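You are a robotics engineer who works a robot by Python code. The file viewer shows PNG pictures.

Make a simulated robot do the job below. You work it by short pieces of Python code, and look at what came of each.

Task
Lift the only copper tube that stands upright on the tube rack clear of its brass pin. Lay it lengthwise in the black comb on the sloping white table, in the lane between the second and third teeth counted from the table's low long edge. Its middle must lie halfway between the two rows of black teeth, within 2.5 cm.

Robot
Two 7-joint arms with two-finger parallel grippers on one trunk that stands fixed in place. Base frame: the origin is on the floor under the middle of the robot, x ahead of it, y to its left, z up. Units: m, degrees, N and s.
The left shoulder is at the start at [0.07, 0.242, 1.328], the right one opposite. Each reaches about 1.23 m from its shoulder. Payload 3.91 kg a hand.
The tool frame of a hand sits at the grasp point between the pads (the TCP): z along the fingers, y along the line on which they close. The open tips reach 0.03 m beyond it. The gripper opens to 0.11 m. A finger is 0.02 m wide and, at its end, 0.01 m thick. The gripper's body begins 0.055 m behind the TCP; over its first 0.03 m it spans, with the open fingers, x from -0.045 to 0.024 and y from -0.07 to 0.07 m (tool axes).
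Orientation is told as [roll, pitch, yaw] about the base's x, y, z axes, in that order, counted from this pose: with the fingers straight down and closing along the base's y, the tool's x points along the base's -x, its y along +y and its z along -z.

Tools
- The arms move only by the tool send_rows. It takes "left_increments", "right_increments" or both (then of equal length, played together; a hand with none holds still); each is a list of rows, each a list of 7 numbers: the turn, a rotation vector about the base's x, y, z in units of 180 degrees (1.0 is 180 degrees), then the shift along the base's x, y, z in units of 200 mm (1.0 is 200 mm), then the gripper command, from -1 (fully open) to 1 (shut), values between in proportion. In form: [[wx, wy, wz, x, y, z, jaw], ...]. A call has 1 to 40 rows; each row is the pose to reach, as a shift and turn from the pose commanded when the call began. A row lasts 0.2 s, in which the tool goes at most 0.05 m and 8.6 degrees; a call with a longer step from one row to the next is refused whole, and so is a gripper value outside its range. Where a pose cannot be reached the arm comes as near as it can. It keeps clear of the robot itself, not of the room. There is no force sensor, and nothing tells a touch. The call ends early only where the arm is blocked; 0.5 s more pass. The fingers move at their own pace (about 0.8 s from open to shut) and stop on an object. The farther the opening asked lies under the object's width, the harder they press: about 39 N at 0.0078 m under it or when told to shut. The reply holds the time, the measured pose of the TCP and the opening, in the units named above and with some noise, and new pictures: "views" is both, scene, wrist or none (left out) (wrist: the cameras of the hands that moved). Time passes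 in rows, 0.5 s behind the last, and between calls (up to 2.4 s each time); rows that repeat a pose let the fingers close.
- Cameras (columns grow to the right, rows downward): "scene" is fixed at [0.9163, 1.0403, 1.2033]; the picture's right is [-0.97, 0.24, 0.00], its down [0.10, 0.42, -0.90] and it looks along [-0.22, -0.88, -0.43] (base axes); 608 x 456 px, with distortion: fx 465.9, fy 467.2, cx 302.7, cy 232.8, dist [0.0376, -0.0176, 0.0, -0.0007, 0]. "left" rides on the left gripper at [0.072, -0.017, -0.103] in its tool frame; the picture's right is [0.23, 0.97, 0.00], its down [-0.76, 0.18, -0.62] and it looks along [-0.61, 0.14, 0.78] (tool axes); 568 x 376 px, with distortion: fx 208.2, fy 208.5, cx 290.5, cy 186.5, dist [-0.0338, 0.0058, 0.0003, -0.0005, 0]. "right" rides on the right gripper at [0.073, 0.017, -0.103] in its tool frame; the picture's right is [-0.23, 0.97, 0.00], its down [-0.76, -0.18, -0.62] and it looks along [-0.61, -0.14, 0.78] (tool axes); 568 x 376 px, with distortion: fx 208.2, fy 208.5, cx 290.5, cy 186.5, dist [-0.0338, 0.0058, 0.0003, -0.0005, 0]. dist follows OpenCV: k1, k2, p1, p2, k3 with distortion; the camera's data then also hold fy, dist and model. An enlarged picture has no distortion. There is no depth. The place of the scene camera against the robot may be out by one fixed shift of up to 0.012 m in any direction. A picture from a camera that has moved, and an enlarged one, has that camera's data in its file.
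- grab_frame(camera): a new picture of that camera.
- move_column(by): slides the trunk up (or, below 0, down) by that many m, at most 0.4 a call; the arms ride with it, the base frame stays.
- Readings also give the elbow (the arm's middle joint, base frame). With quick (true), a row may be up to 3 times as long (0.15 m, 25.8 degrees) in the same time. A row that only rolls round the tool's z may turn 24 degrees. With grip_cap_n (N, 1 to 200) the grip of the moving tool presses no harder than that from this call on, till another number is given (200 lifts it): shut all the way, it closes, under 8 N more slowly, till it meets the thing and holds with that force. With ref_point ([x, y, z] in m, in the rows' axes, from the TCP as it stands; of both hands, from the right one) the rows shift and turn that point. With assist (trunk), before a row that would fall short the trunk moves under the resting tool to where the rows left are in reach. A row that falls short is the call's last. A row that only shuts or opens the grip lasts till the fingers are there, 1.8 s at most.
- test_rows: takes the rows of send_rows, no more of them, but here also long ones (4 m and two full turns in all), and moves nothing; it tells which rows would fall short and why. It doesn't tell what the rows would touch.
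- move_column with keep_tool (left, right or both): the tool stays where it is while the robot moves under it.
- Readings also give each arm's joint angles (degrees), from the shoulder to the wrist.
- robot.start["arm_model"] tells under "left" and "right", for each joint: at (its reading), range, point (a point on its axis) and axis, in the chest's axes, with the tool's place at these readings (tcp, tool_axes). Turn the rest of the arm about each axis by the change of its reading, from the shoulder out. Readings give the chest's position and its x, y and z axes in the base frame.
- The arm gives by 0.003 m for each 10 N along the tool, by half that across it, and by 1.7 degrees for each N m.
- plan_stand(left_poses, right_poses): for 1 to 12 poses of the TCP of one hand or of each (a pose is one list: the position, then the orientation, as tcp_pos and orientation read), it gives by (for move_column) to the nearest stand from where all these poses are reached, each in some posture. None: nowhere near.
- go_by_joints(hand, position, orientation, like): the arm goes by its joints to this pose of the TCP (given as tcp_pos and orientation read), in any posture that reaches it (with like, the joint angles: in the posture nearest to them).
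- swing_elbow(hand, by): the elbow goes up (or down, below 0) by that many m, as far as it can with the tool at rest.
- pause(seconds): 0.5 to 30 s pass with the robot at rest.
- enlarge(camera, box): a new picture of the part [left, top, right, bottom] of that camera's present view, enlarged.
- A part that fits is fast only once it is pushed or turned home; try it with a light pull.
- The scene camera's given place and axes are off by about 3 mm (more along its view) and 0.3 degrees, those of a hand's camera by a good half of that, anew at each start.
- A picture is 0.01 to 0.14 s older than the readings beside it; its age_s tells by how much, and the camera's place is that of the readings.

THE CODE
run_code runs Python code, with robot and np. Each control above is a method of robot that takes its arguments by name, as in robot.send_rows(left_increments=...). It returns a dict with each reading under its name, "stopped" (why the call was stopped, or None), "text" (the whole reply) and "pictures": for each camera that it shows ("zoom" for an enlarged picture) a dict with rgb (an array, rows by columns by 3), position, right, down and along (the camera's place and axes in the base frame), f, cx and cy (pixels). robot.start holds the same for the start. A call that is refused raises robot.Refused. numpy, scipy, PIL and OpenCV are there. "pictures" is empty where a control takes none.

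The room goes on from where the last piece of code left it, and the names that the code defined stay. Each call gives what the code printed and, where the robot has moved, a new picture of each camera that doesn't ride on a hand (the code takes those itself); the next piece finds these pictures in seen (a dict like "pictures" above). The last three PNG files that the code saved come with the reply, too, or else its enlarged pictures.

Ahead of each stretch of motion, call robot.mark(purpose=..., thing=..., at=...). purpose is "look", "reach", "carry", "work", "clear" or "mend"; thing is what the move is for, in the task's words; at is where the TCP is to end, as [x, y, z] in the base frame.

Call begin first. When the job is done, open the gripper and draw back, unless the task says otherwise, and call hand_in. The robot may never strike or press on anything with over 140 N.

Request:
begin()

```text
The code runs in /workdir/runs/start0.
time: 0.0
left_tcp_pos: [0.655, 0.6444, 1.0903]
left_orientation: [-0.1, 0.1, 0.1]
left_opening: 0.1098
left_joint angles: [30.1, 77.7, -25.8, 103.9, 80.5, -96.9, 19.1]
left_elbow: [0.1647, 0.768, 1.2319]
right_tcp_pos: [0.6395, -0.0455, 1.0506]
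right_orientation: [0.0, 0.1, 0.0]
right_opening: 0.11
right_joint angles: [124.9, 17.3, -141.6, 118.4, -71.2, 42.7, -102.9]
right_elbow: [0.5183, -0.3803, 1.6046]
trunk travel left (down, up): [-0.773, 0.167]
chest position: [0.0109, 0.0062, 1.3275]
chest axes: [[1.0, 0.0, -0.0082], [0.0, 1.0, -0.004], [0.0082, 0.004, 1.0]]
at 0 s; pictures: scene
```

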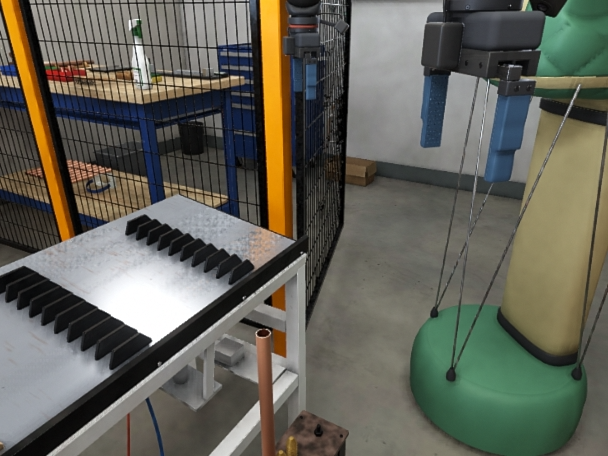

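```python
import numpy as np, cv2, json
from PIL import Image
print(robot.start.keys())
for k,v in robot.start.items():
    if k not in('pictures',): print(k, v)
def save(p,name,s=1):
    im=Image.fromarray(p['rgb'])
    if s!=1: im=im.resize((int(im.width*s),int(im.height*s)),Image.LANCZOS)
    im.save(name)
def info(p):
    return {k:(np.round(v,4).tolist() if not isinstance(v,str) else v) for k,v in p.items() if k!='rgb'}
P0={}
for c in ['scene','left','right']:
    r=robot.grab_frame(camera=c)
    P0[c]=r['pictures'][c]
    print(c,info(P0[c]))
    save(P0[c],f'{c}0.png',2)
```

```text
dict_keys(['stopped', 'text', 'time', 'left_tcp_pos', 'left_orientation', 'left_opening', 'left_joint angles', 'left_elbow', 'right_tcp_pos', 'right_orientation', 'right_opening', 'right_joint angles', 'right_elbow', 'trunk travel left (down, up)', 'chest position', 'chest axes', 'pictures', 'arm_model'])
stopped None
text time: 0.0
left_tcp_pos: [0.655, 0.6444, 1.0903]
left_orientation: [-0.1, 0.1, 0.1]
left_opening: 0.1098
left_joint angles: [30.1, 77.7, -25.8, 103.9, 80.5, -96.9, 19.1]
left_elbow: [0.1647, 0.768, 1.2319]
right_tcp_pos: [0.6395, -0.0455, 1.0506]
right_orientation: [0.0, 0.1, 0.0]
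right_opening: 0.11
right_joint angles: [124.9, 17.3, -141.6, 118.4, -71.2, 42.7, -102.9]
right_elbow: [0.5183, -0.3803, 1.6046]
trunk travel left (down, up): [-0.773, 0.167]
chest position: [0.0109, 0.0062, 1.3275]
chest axes: [[1.0, 0.0, -0.0082], [0.0, 1.0, -0.004], [0.0082, 0.004, 1.0]]
time 0.0
left_tcp_pos [0.655, 0.6444, 1.0903]
left_orientation [-0.1, 0.1, 0.1]
left_opening 0.1098
left_joint angles [30.1, 77.7, -25.8, 103.9, 80.5, -96.9, 19.1]
left_elbow [0.1647, 0.768, 1.2319]
right_tcp_pos [0.6395, -0.0455, 1.0506]
right_orientation [0.0, 0.1, 0.0]
right_opening 0.11
right_joint angles [124.9, 17.3, -141.6, 118.4, -71.2, 42.7, -102.9]
right_elbow [0.5183, -0.3803, 1.6046]
trunk travel left (down, up) [-0.773, 0.167]
chest position [0.0109, 0.0062, 1.3275]
chest axes [[1.0, 0.0, -0.0082], [0.0, 1.0, -0.004], [0.0082, 0.004, 1.0]]
arm_model {'left': {'at': [30.09, 77.69, -25.83, 103.94, 80.5, -96.91, 19.07], 'range': [[-66.0, 170.0], [-23.0, 147.0], [-147.0, 147.0], [2.0, 144.0], [-164.0, 164.0], [-115.0, 115.0], [-172.0, 172.0]], 'point': [[0.0591, 0.1506, 0.0018], [0.0591, 0.2372, 0.0022], [0.0767, 0.3958, -0.027], [0.1545, 0.7625, -0.0916], [0.3168, 0.7448, -0.0763], [0.6347, 0.6342, -0.0317], [0.6354, 0.6346, -0.0867]], 'axis': [[0.0, -1.0, -0.004], [0.8611, -0.002, 0.5084], [-0.1083, -0.9777, 0.1796], [0.072, -0.1879, -0.9795], [-0.9362, 0.326, -0.1314], [-0.3274, -0.9448, -0.0113], [-0.0143, -0.007, 0.9999]], 'slides': [False, False, False, False, False, False, False], 'tcp': [0.6374, 0.6355, -0.2216], 'tool_axes': [[-0.9999, 0.0008, -0.0143], [0.0007, 1.0, 0.007], [0.0143, 0.007, -0.9999]]}, 'right': {'at': [124.91, 17.33, -141.63, 118.38, -71.16, 42.65, -102.89], 'range': [[-66.0, 170.0], [-23.0, 147.0], [-147.0, 147.0], [2.0, 144.0], [-164.0, 164.0], [-115.0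, 115.0], [-172.0, 172.0]], 'point': [[0.0591, -0.1612, 0.0006], [0.0591, -0.2478, 0.0002], [0.1854, -0.2965, 0.0897], [0.5025, -0.388, 0.2788], [0.5645, -0.281, 0.1712], [0.6195, -0.0549, -0.076], [0.6203, -0.0545, -0.131]], 'axis': [[0.0, -1.0, -0.004], [0.579, 0.0033, -0.8153], [0.7783, -0.3001, 0.5515], [-0.169, 0.7458, 0.6443], [0.1621, 0.6659, -0.7283], [-0.9747, 0.2231, -0.0129], [0.0149, 0.0074, -0.9999]], 'slides': [False, False, False, False, False, False, False], 'tcp': [0.6223, -0.0535, -0.266], 'tool_axes': [[-0.9999, 0.0001, -0.0149], [0.0, 1.0, 0.0074], [0.0149, 0.0074, -0.9999]]}}
scene {'position': [0.9163, 1.0403, 1.2033], 'right': [-0.9707, 0.2402, 0.0], 'down': [0.1029, 0.4159, -0.9036], 'along': [-0.217, -0.8771, -0.4285], 'f': 465.9, 'cx': 302.7, 'cy': 232.8, 'fy': 467.2, 'dist': [0.0376, -0.0176, 0.0, -0.0007, 0.0], 'model': 'radial', 'age_s': 0.103}
left {'position': [0.5826, 0.6275, 1.1928], 'right': [-0.2258, 0.9741, -0.0001], 'down': [0.7624, 0.1768, 0.6225], 'along': [0.6064, 0.1404, -0.7827], 'f': 208.2, 'cx': 290.5, 'cy': 186.5, 'fy': 208.5, 'dist': [-0.0338, 0.0058, 0.0003, -0.0005, 0.0], 'model': 'radial', 'age_s': 0.104}
right {'position': [0.5669, -0.0289, 1.1557], 'right': [0.2265, 0.974, -0.0016], 'down': [0.763, -0.1764, 0.6219], 'along': [0.6055, -0.1421, -0.783], 'f': 208.2, 'cx': 290.5, 'cy': 186.5, 'fy': 208.5, 'dist': [-0.0338, 0.0058, 0.0003, -0.0005, 0.0], 'model': 'radial', 'age_s': 0.107}
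at 0 s; pictures: scene0.png, left0.png, right0.png
```

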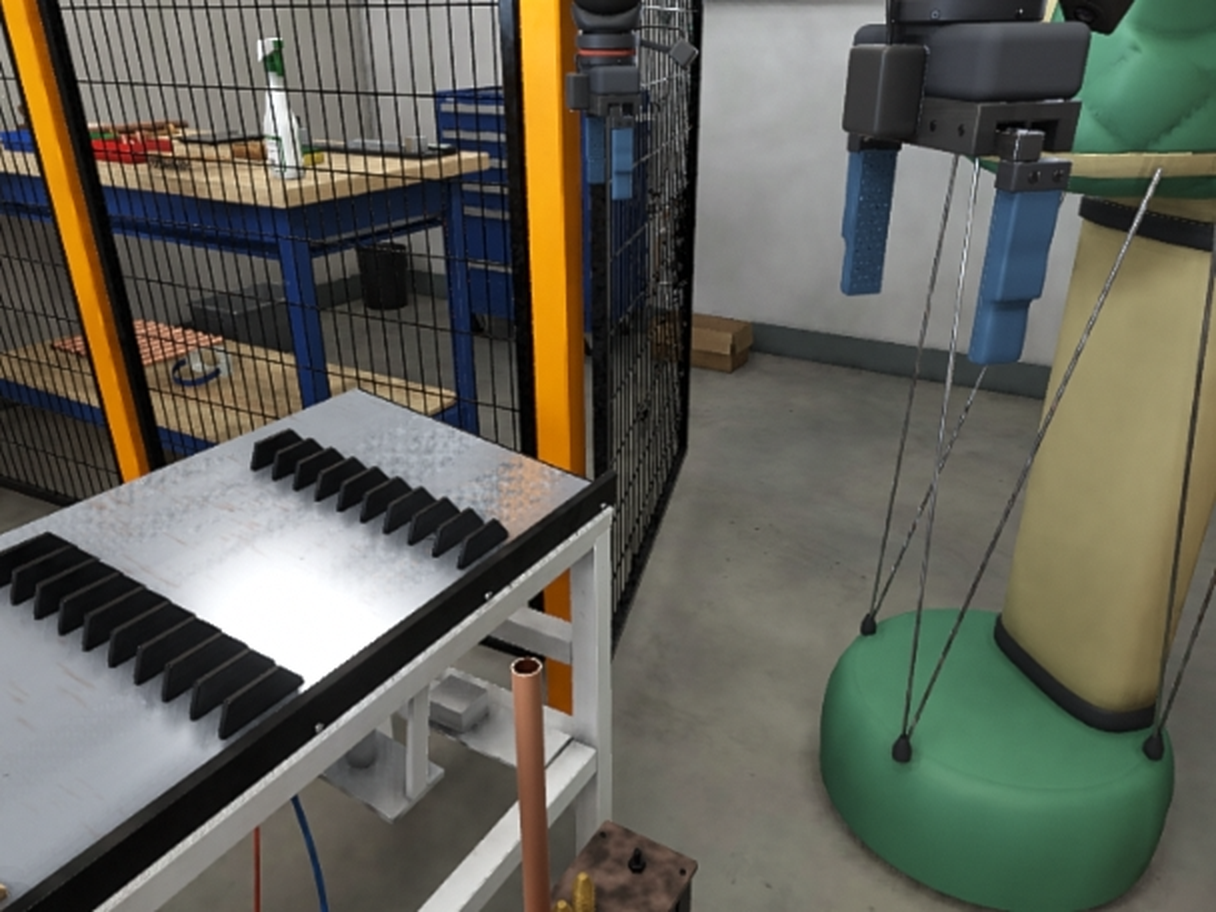

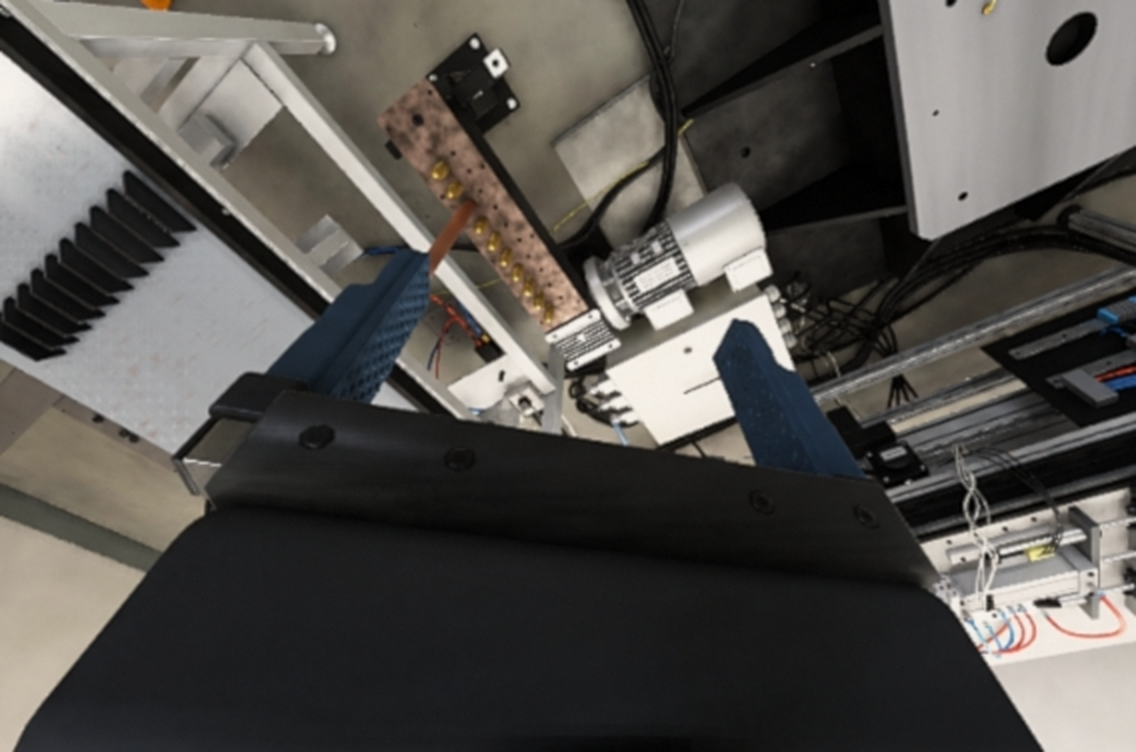

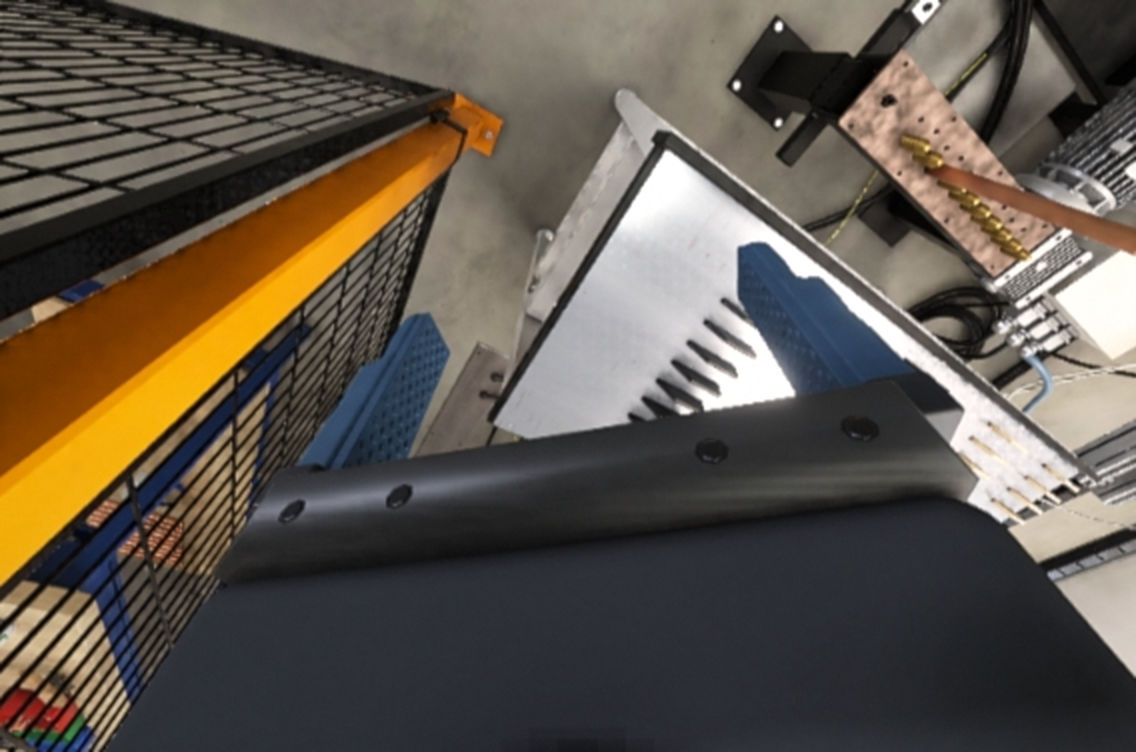

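```python
def K(p): return np.array([[p['f'],0,p['cx']],[0,p.get('fy',p['f']),p['cy']],[0,0,1.]])
def Dc(p): return np.array(p.get('dist',[0,0,0,0,0]),float)
def Rc(p): return np.array([p['right'],p['down'],p['along']],float)
def ray(p,u,v):
    x=cv2.undistortPointsIter(np.array([[[u,v]]],float),K(p),Dc(p),None,None,(3,50,1e-10))[0,0]
    d=Rc(p).T@np.array([x[0],x[1],1.]); return np.array(p['position'],float),d/np.linalg.norm(d)
def proj(p,X):
    X=np.atleast_2d(np.array(X,float)); c=(X-np.array(p['position']))@Rc(p).T
    return cv2.projectPoints(c,np.zeros(3),np.zeros(3),K(p),Dc(p))[0][:,0]
def tri(*rs):
    A=np.zeros((3,3));b=np.zeros(3)
    for o,d in rs:
        M=np.eye(3)-np.outer(d,d);A+=M;b+=M@o
    X=np.linalg.solve(A,b)
    return X,[round(float(np.linalg.norm(np.cross(X-o,d))),4) for o,d in rs]
def zoom(c,box,name):
    r=robot.enlarge(camera=c,box=box); p=r['pictures']['zoom']; save(p,name); print(name,p['rgb'].shape,info(p)); return p
Z={}
Z['s_tube']=zoom('scene',[220,316,360,456],'s_tube.png')
Z['l_tube']=zoom('left',[170,20,330,190],'l_tube.png')
Z['r_tube']=zoom('right',[408,10,568,160],'r_tube.png')
```

```text
s_tube.png (454, 608, 3) {'position': [0.9163, 1.0403, 1.2033], 'right': [-0.9707, 0.2402, 0.0], 'down': [0.1029, 0.4159, -0.9036], 'along': [-0.217, -0.8771, -0.4285], 'f': 1531.8, 'cx': 345.4, 'cy': -272.0, 'age_s': 0.103}
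l_tube.png (377, 568, 3) {'position': [0.5826, 0.6275, 1.1928], 'right': [-0.2258, 0.9741, -0.0001], 'down': [0.7624, 0.1768, 0.6225], 'along': [0.6064, 0.1404, -0.7827], 'f': 448.7, 'cx': 373.8, 'cy': 368.9, 'age_s': 0.104}
r_tube.png (377, 568, 3) {'position': [0.5669, -0.0289, 1.1557], 'right': [0.2265, 0.974, -0.0016], 'down': [0.763, -0.1764, 0.6219], 'along': [0.6055, -0.1421, -0.783], 'f': 492.7, 'cx': -154.0, 'cy': 439.9, 'age_s': 0.107}
at 0 s; pictures: s_tube.png, l_tube.png, r_tube.png
```

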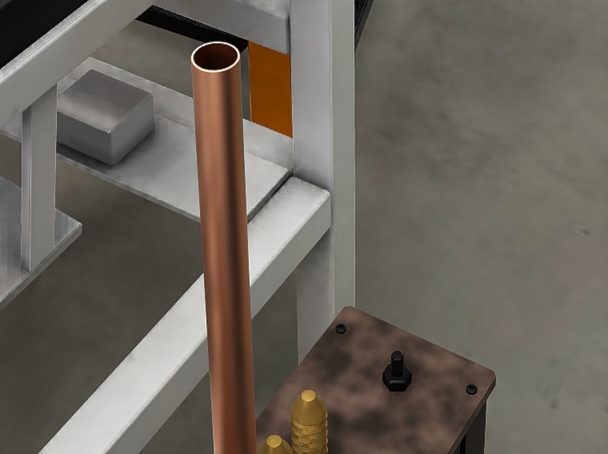

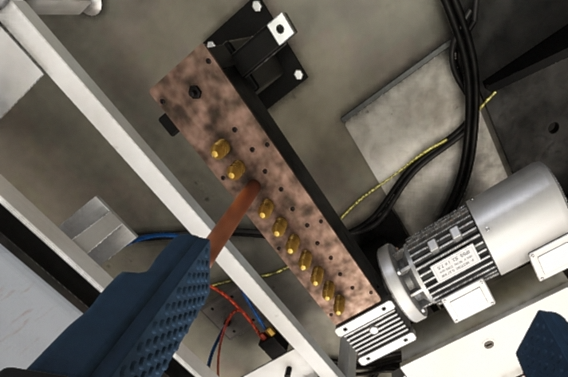

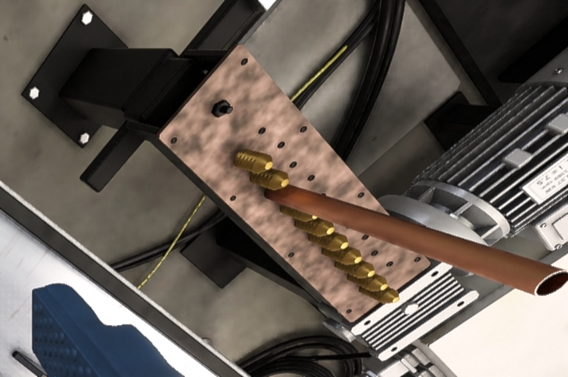

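```python
print('top',tri(ray(Z['s_tube'],216,57),ray(Z['r_tube'],551,283)))
print('bot',tri(ray(Z['l_tube'],253,188),ray(Z['r_tube'],273,192)))
print('pin1 tip',tri(ray(Z['s_tube'],309,396),ray(Z['l_tube'],217,153),ray(Z['r_tube'],269,164)))
print('pin2 tip',tri(ray(Z['s_tube'],274,441),ray(Z['l_tube'],232,175),ray(Z['r_tube'],286,182)))
print('screw',tri(ray(Z['s_tube'],398,354),ray(Z['l_tube'],194,94),ray(Z['r_tube'],229,108)))
print('corner',tri(ray(Z['s_tube'],349,308),ray(Z['l_tube'],150,93),ray(Z['r_tube'],160,137)))
print('corner2',tri(ray(Z['s_tube'],495,375),ray(Z['l_tube'],204,43),ray(Z['r_tube'],243,45)))
Z['s_comb1']=zoom('scene',[115,195,275,305],'s_comb1.png')
Z['s_comb2']=zoom('scene',[0,255,170,385],'s_comb2.png')
Z['l_comb']=zoom('left',[0,60,130,190],'l_comb.png')
```

```text
top (array([0.83663391, 0.4814511 , 0.77195878]), [0.0016, 0.0016])
bot (array([0.84195424, 0.48714222, 0.44033209]), [0.0024, 0.0024])
pin1 tip (array([0.78757001, 0.43841687, 0.49193661]), [0.0036, 0.0046, 0.0028])
pin2 tip (array([0.81279085, 0.4624571 , 0.49329704]), [0.0024, 0.0032, 0.0024])
screw (array([0.72403346, 0.39711666, 0.46254173]), [0.0043, 0.0062, 0.0038])
corner (array([0.74043243, 0.33235615, 0.44214004]), [0.0026, 0.0042, 0.0024])
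corner2 (array([0.6655604 , 0.40793902, 0.44387333]), [0.0024, 0.0033, 0.0016])
s_comb1.png (454, 608, 3) {'position': [0.9163, 1.0403, 1.2033], 'right': [-0.9707, 0.2402, 0.0], 'down': [0.1029, 0.4159, -0.9036], 'along': [-0.217, -0.8771, -0.4285], 'f': 1782.9, 'cx': 713.6, 'cy': 161.6, 'age_s': 0.103}
s_comb2.png (454, 608, 3) {'position': [0.9163, 1.0403, 1.2033], 'right': [-0.9707, 0.2402, 0.0], 'down': [0.1029, 0.4159, -0.9036], 'along': [-0.217, -0.8771, -0.4285], 'f': 1642.6, 'cx': 1062.5, 'cy': -77.1, 'age_s': 0.103}
l_comb.png (377, 568, 3) {'position': [0.5826, 0.6275, 1.1928], 'right': [-0.2258, 0.9741, -0.0001], 'down': [0.7624, 0.1768, 0.6225], 'along': [0.6064, 0.1404, -0.7827], 'f': 575.0, 'cx': 842.4, 'cy': 366.7, 'age_s': 0.104}
at 0 s; pictures: s_comb1.png, s_comb2.png, l_comb.png
```

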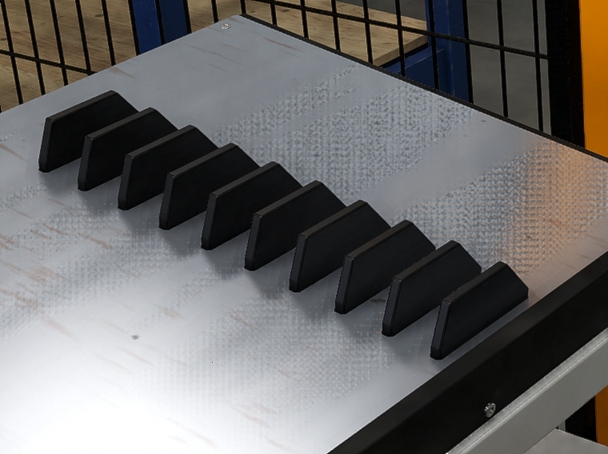

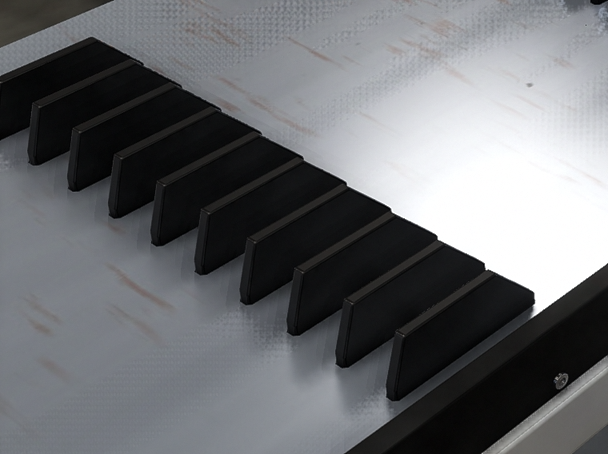

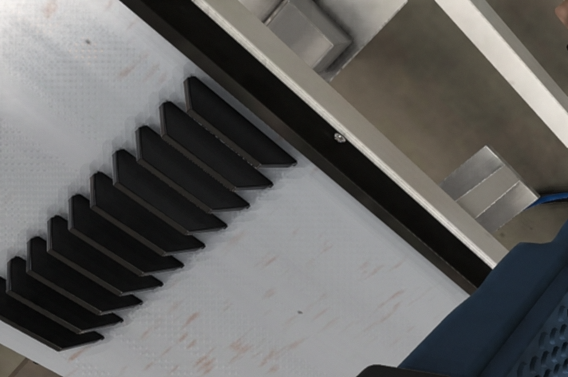

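```python
def zoomb(c,box,name,gamma=0.6,s=2):
    r=robot.enlarge(camera=c,box=box); p=r['pictures']['zoom']
    im=(255*(p['rgb']/255.)**gamma).astype(np.uint8)
    Image.fromarray(im).resize((int(im.shape[1]*s),int(im.shape[0]*s)),Image.LANCZOS).save(name)
    print(name,p['rgb'].shape,info(p)); return p
Z['s_c1']=zoomb('scene',[185,240,265,300],'a.png')
Z['s_c2']=zoomb('scene',[70,310,165,380],'b.png')
Z['l_c2']=zoomb('left',[30,75,110,140],'c.png')
```

```text
a.png (454, 608, 3) {'position': [0.9163, 1.0403, 1.2033], 'right': [-0.9707, 0.2402, 0.0], 'down': [0.1029, 0.4159, -0.9036], 'along': [-0.217, -0.8771, -0.4285], 'f': 3543.5, 'cx': 893.5, 'cy': -54.8, 'age_s': 0.103}
b.png (454, 608, 3) {'position': [0.9163, 1.0403, 1.2033], 'right': [-0.9707, 0.2402, 0.0], 'down': [0.1029, 0.4159, -0.9036], 'along': [-0.217, -0.8771, -0.4285], 'f': 3024.3, 'cx': 1495.5, 'cy': -493.6, 'age_s': 0.103}
c.png (377, 568, 3) {'position': [0.5826, 0.6275, 1.1928], 'right': [-0.2258, 0.9741, -0.0001], 'down': [0.7624, 0.1768, 0.6225], 'along': [0.6064, 0.1404, -0.7827], 'f': 1137.9, 'cx': 1532.7, 'cy': 636.8, 'age_s': 0.104}
at 0 s; pictures: a.png, b.png, c.png
```

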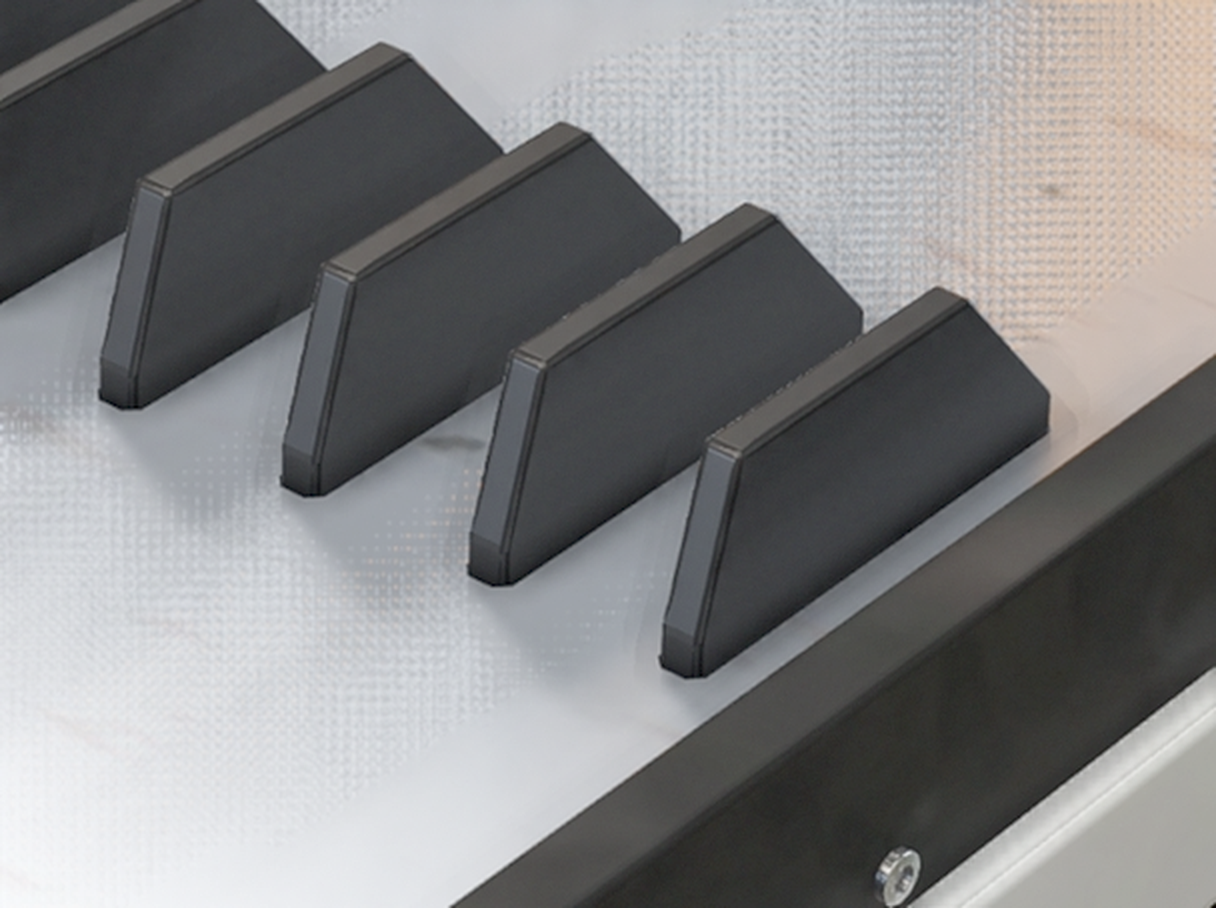

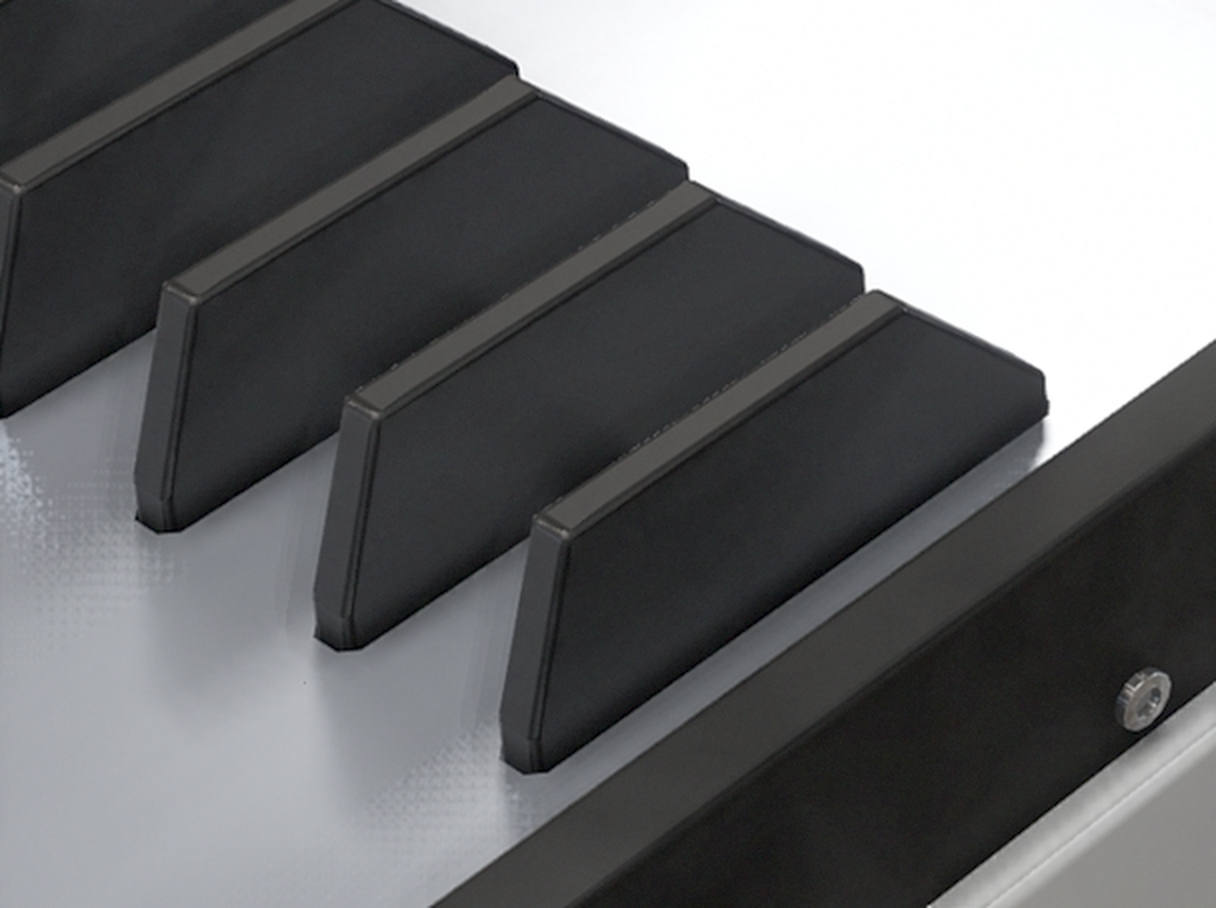

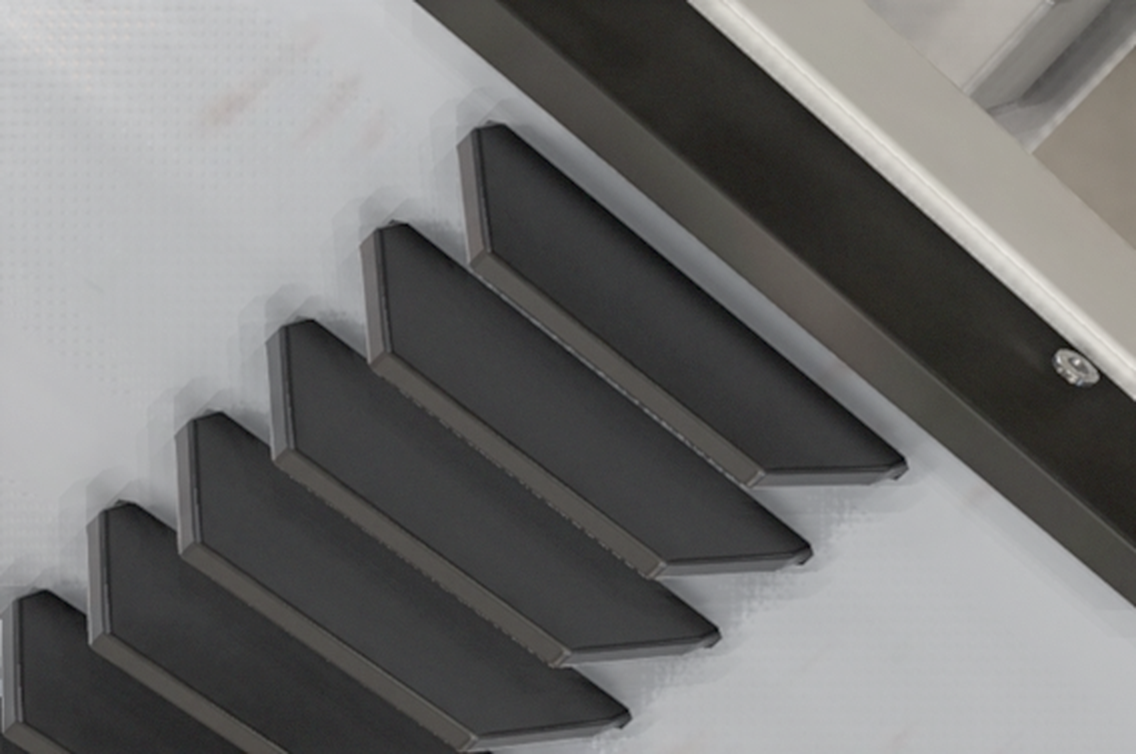

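```python
Z['r_c1']=zoomb('right',[305,135,400,215],'a.png')
Z['r_tab']=zoomb('right',[230,40,450,230],'b.png')
Z['s_tab']=zoomb('scene',[160,180,330,310],'c.png')
```

```text
a.png (377, 568, 3) {'position': [0.5669, -0.0289, 1.1557], 'right': [0.2265, 0.974, -0.0016], 'down': [0.763, -0.1764, 0.6219], 'along': [0.6055, -0.1421, -0.783], 'f': 970.2, 'cx': -8.2, 'cy': 242.7, 'age_s': 0.107}
b.png (377, 568, 3) {'position': [0.5669, -0.0289, 1.1557], 'right': [0.2265, 0.974, -0.0016], 'down': [0.763, -0.1764, 0.6219], 'along': [0.6055, -0.1421, -0.783], 'f': 400.7, 'cx': 184.3, 'cy': 291.2, 'age_s': 0.107}
c.png (454, 608, 3) {'position': [0.9163, 1.0403, 1.2033], 'right': [-0.9707, 0.2402, 0.0], 'down': [0.1029, 0.4159, -0.9036], 'along': [-0.217, -0.8771, -0.4285], 'f': 1634.2, 'cx': 505.3, 'cy': 184.5, 'age_s': 0.103}
at 0 s; pictures: a.png, b.png, c.png
```

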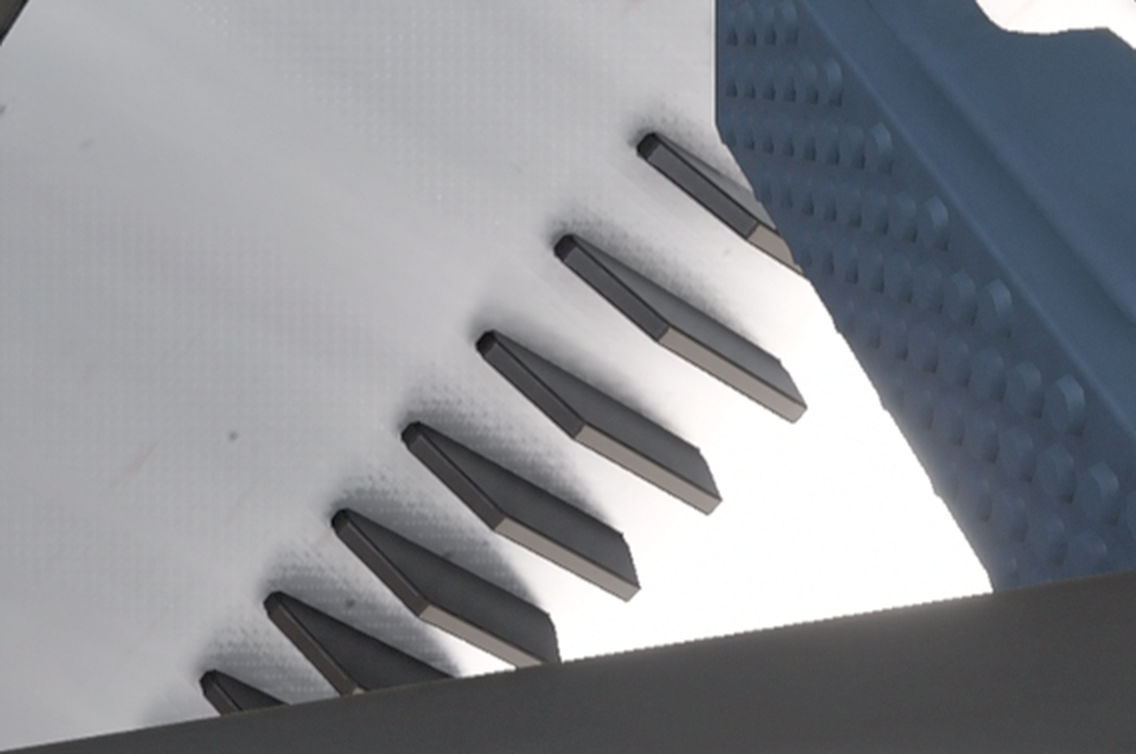

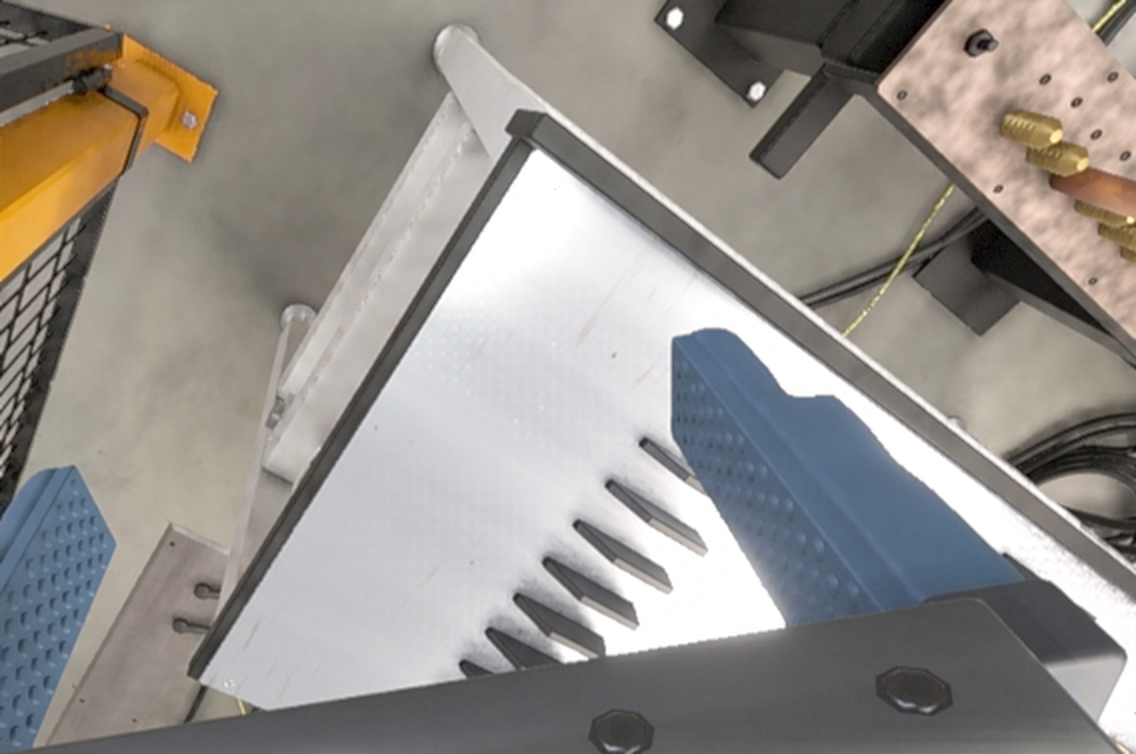

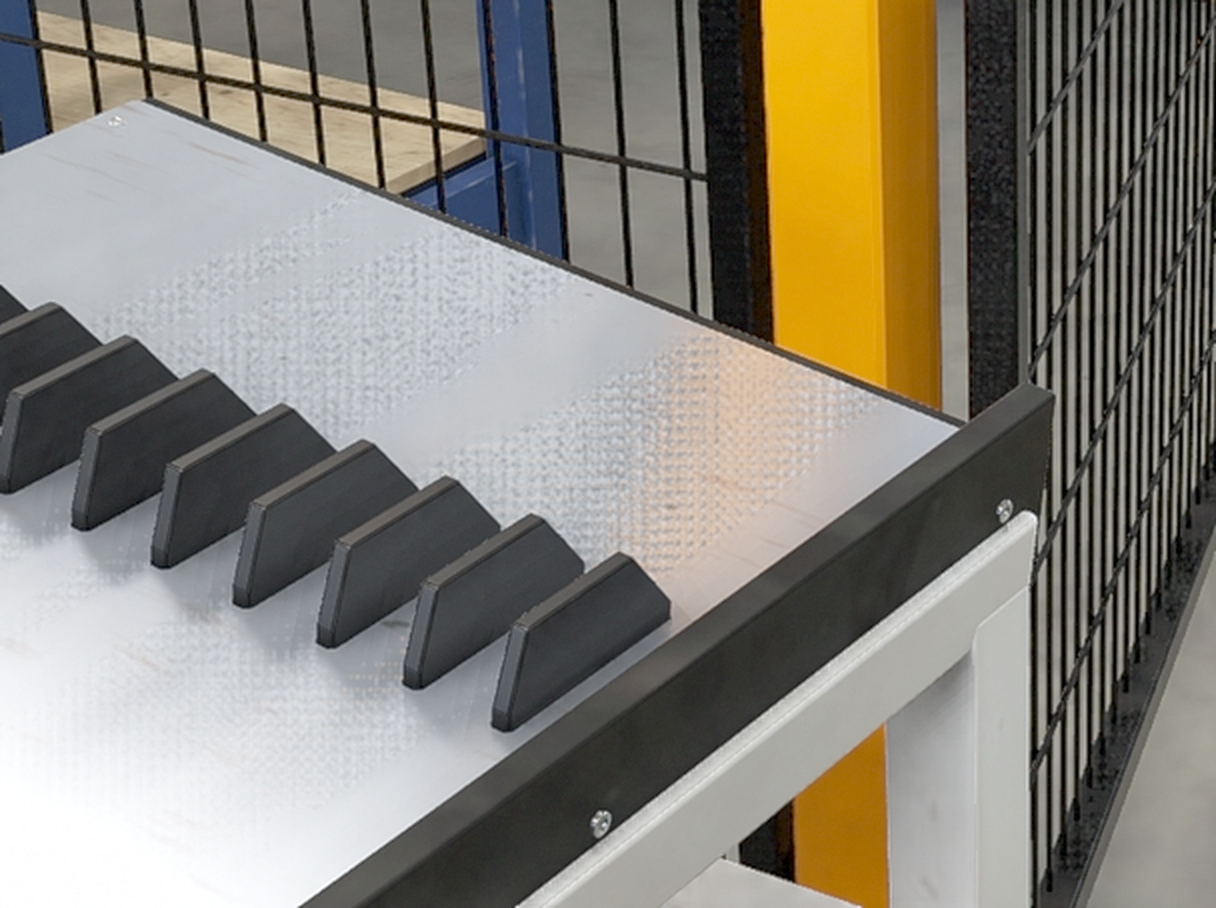

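```python
def r2(k,u,v,s=2): return ray(Z[k],(u+0.5)/s-0.5,(v+0.5)/s-0.5)
np.set_printoptions(precision=4,suppress=True)
sA=[((722,446),(952,294)),((527,358),(760,210)),((338,272),(575,129)),((155,187),(395,50))]
rA=[(None,(756,232)),((798,414),(663,335)),((713,506),(579,432)),((632,594),(499,525)),(None,(421,612))]
for off in (0,1,2):
    print('off',off)
    for i,s in enumerate(sA):
        j=i-off
        if j<0: continue
        for e in (0,1):
            if rA[j][e] is None: continue
            print(i+1,e,tri(r2('s_c1',*s[e]),r2('r_c1',*rA[j][e])))
sB=[((552,524),(890,298)),((363,407),(703,190)),((181,292),(525,85))]
lB=[((756,478),(480,262)),((656,570),(380,363)),((560,660),(285,459))]
for i in range(3):
    for e in (0,1): print('B',i+1,e,tri(r2('s_c2',*sB[i][e]),r2('l_c2',*lB[i][e])))
print('screw',tri(r2('s_c2',1146,700),r2('l_c2',1076,368)))
print('foot B1',tri(r2('s_c2',545,768),r2('l_c2',908,466)),tri(r2('s_c2',1047,412),r2('l_c2',500,124)))
print('rail corner',tri(r2('s_tab',1054,395),r2('r_tab',516,110)),tri(r2('s_tab',1029,381),r2('r_tab',505,130)))
print('far screw',tri(r2('s_tab',116,122),r2('r_tab',229,686)))
```

```text
off 0
1 1 (array([0.8382, 0.1129, 0.7163]), [0.0275, 0.0275])
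2 0 (array([0.8982, 0.1223, 0.7199]), [0.026, 0.026])
2 1 (array([0.8619, 0.0874, 0.7212]), [0.0269, 0.0269])
3 0 (array([0.9219, 0.098 , 0.7249]), [0.0253, 0.0253])
3 1 (array([0.8855, 0.0632, 0.7264]), [0.0262, 0.0262])
4 0 (array([0.9455, 0.0737, 0.7301]), [0.0247, 0.0247])
4 1 (array([0.9091, 0.039 , 0.7316]), [0.0256, 0.0256])
off 1
2 1 (array([0.852 , 0.1079, 0.7213]), [0.0123, 0.0123])
3 0 (array([0.912 , 0.1183, 0.7247]), [0.0114, 0.0114])
3 1 (array([0.8759, 0.083 , 0.7257]), [0.0121, 0.0121])
4 0 (array([0.9358, 0.0942, 0.7294]), [0.0111, 0.0111])
4 1 (array([0.8997, 0.059 , 0.7303]), [0.0117, 0.0117])
off 2
3 1 (array([0.8651, 0.1039, 0.7266]), [0.0024, 0.0024])
4 0 (array([0.9252, 0.115 , 0.7299]), [0.0028, 0.0028])
4 1 (array([0.8893, 0.0793, 0.7304]), [0.0023, 0.0023])
B 1 0 (array([ 1.2331, -0.3973,  0.0962]), [0.0267, 0.0267])
B 1 1 (array([ 1.1503, -0.4833,  0.0946]), [0.0258, 0.0258])
B 2 0 (array([ 1.2905, -0.4574,  0.1019]), [0.025, 0.025])
B 2 1 (array([ 1.2076, -0.5433,  0.1006]), [0.0246, 0.0246])
B 3 0 (array([ 1.3472, -0.5149,  0.1103]), [0.0235, 0.0235])
B 3 1 (array([ 1.2637, -0.601 ,  0.1084]), [0.0236, 0.0236])
screw (array([ 1.0535, -0.0988,  0.2568]), [0.0175, 0.0175])
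foot B1 (array([ 1.2436, -0.3752,  0.0326]), [0.0256, 0.0256]) (array([ 1.1172, -0.5227,  0.0166]), [0.0268, 0.0268])
rail corner (array([0.6476, 0.0267, 0.6957]), [0.0021, 0.0021]) (array([0.6548, 0.0198, 0.6988]), [0.0024, 0.0024])
far screw (array([ 0.969 , -0.2317,  0.7321]), [0.0014, 0.0014])
at 0 s; pictures: none, as the robot has not moved
```

```python
lA=lB+[((468,742),(190,550))]
TA={}
for i in range(4):
    for e in (0,1):
        rs=[r2('s_c1',*sA[i][e]),r2('l_c2',*lA[i][e])]
        if i>=2 and rA[i-2][e] is not None: rs.append(r2('r_c1',*rA[i-2][e]))
        TA[i,e]=tri(*rs); print('A',i+1,e,TA[i,e])
print('screw',tri(r2('s_c1',899,877),r2('l_c2',1076,368)))
print('foot A1',tri(r2('s_c1',700,675),r2('l_c2',908,466)),tri(r2('s_c1',1048,430),r2('l_c2',500,124)))
Z['r_far']=zoomb('right',[440,170,568,290],'a.png')
Z['l_far']=zoomb('left',[60,130,260,260],'b.png')
Z['s_near']=zoomb('scene',[0,300,210,456],'c.png')
```

```text
A 1 0 (array([0.854 , 0.1947, 0.7208]), [0.0031, 0.0031])
A 1 1 (array([0.8181, 0.1594, 0.7214]), [0.0026, 0.0026])
A 2 0 (array([0.8781, 0.1701, 0.7246]), [0.0029, 0.0029])
A 2 1 (array([0.8422, 0.135 , 0.7252]), [0.0026, 0.0026])
A 3 0 (array([0.9022, 0.1461, 0.7288]), [0.0026, 0.0026])
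A 3 1 (array([0.8662, 0.1056, 0.725 ]), [0.0036, 0.0029, 0.0023])
A 4 0 (array([0.9263, 0.1167, 0.7284]), [0.004, 0.0028, 0.0026])
A 4 1 (array([0.8903, 0.0808, 0.7288]), [0.0036, 0.0028, 0.002])
screw (array([0.8375, 0.2303, 0.6724]), [0.0025, 0.0025])
foot A1 (array([0.8601, 0.2014, 0.6902]), [0.0024, 0.0024]) (array([0.8035, 0.1432, 0.6884]), [0.0026, 0.0026])
a.png (377, 568, 3) {'position': [0.5669, -0.0289, 1.1557], 'right': [0.2265, 0.974, -0.0016], 'down': [0.763, -0.1764, 0.6219], 'along': [0.6055, -0.1421, -0.783], 'f': 623.2, 'cx': -345.2, 'cy': 52.0, 'age_s': 0.107}
b.png (377, 568, 3) {'position': [0.5826, 0.6275, 1.1928], 'right': [-0.2258, 0.9741, -0.0001], 'down': [0.7624, 0.1768, 0.6225], 'along': [0.6064, 0.1404, -0.7827], 'f': 567.7, 'cx': 651.1, 'cy': 164.3, 'age_s': 0.104}
c.png (454, 608, 3) {'position': [0.9163, 1.0403, 1.2033], 'right': [-0.9707, 0.2402, 0.0], 'down': [0.1029, 0.4159, -0.9036], 'along': [-0.217, -0.8771, -0.4285], 'f': 1370.6, 'cx': 877.8, 'cy': -194.6, 'age_s': 0.103}
at 0 s; pictures: a.png, b.png, c.png
```

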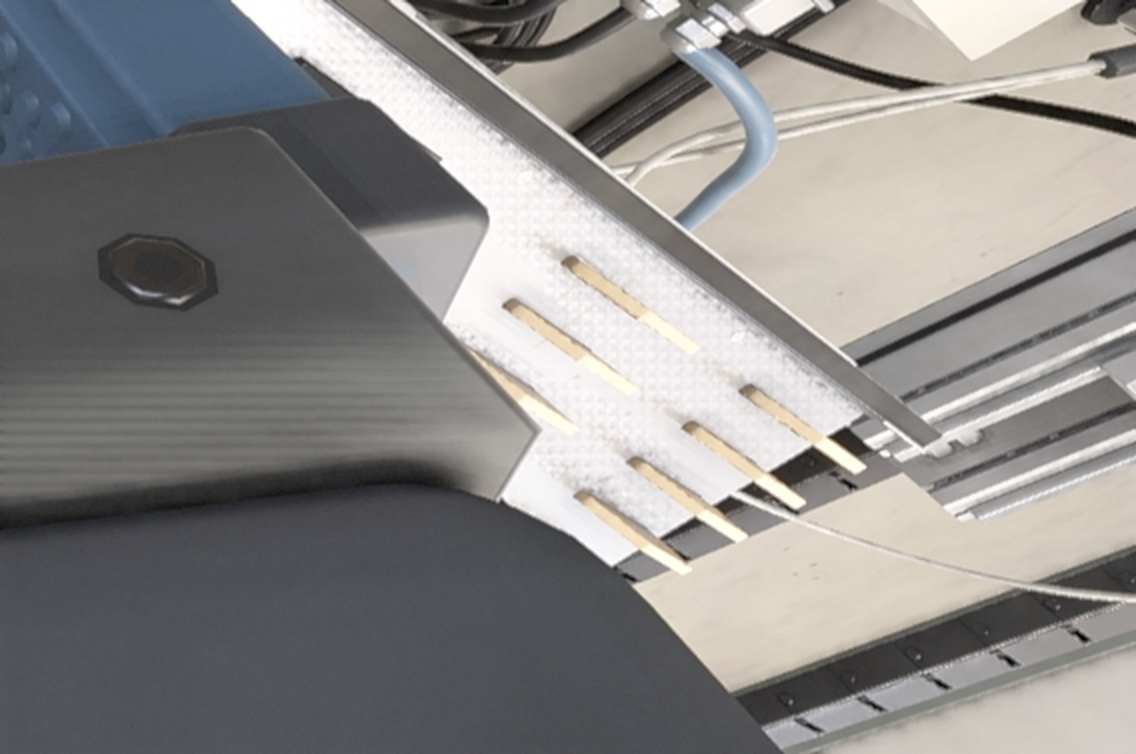

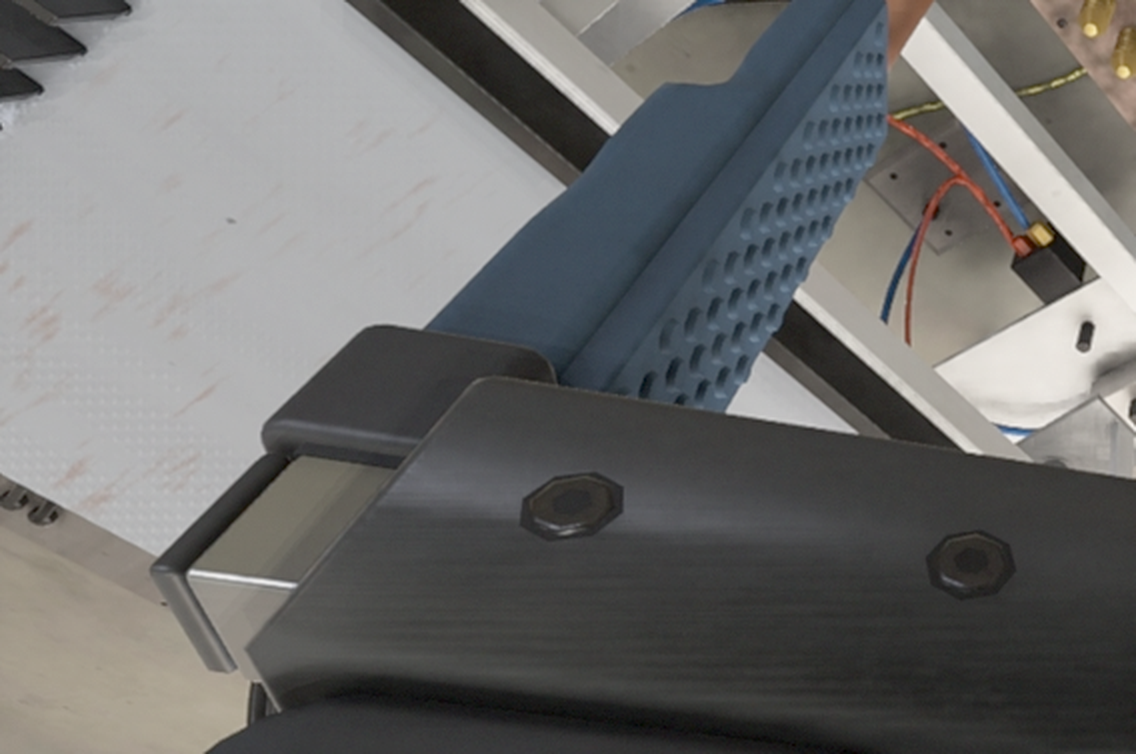

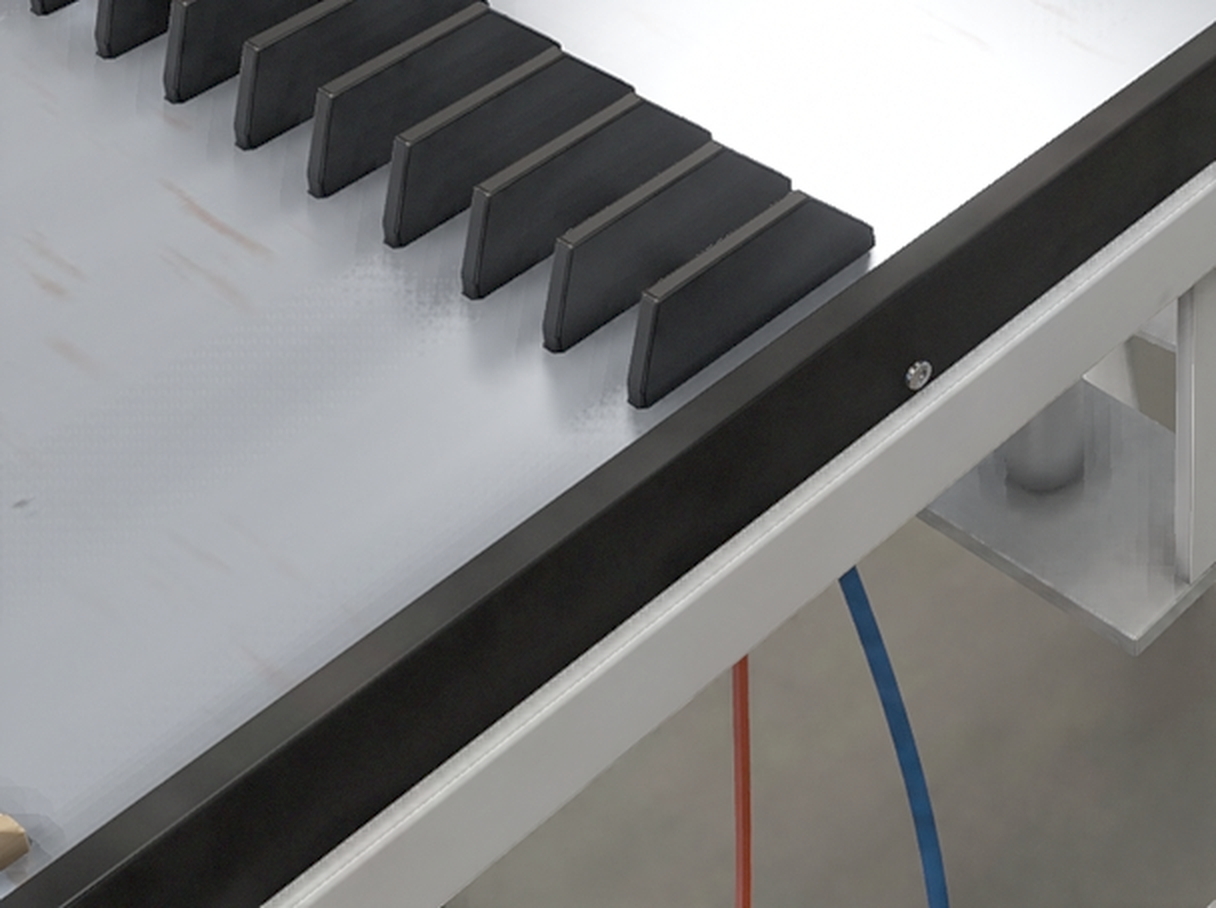

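```python
Z['s_c1h']=zoomb('scene',[118,205,198,265],'a.png')
Z['s_c2h']=zoomb('scene',[0,260,90,328],'b.png')
Z['s_top']=zoomb('scene',[225,315,305,375],'c.png',gamma=0.9)
```

```text
a.png (454, 608, 3) {'position': [0.9163, 1.0403, 1.2033], 'right': [-0.9707, 0.2402, 0.0], 'down': [0.1029, 0.4159, -0.9036], 'along': [-0.217, -0.8771, -0.4285], 'f': 3548.3, 'cx': 1400.7, 'cy': 210.3, 'age_s': 0.103}
b.png (454, 608, 3) {'position': [0.9163, 1.0403, 1.2033], 'right': [-0.9707, 0.2402, 0.0], 'down': [0.1029, 0.4159, -0.9036], 'along': [-0.217, -0.8771, -0.4285], 'f': 3143.5, 'cx': 2022.2, 'cy': -180.4, 'age_s': 0.103}
c.png (454, 608, 3) {'position': [0.9163, 1.0403, 1.2033], 'right': [-0.9707, 0.2402, 0.0], 'down': [0.1029, 0.4159, -0.9036], 'along': [-0.217, -0.8771, -0.4285], 'f': 3551.1, 'cx': 590.5, 'cy': -622.9, 'age_s': 0.103}
at 0 s; pictures: a.png, b.png, c.png
```

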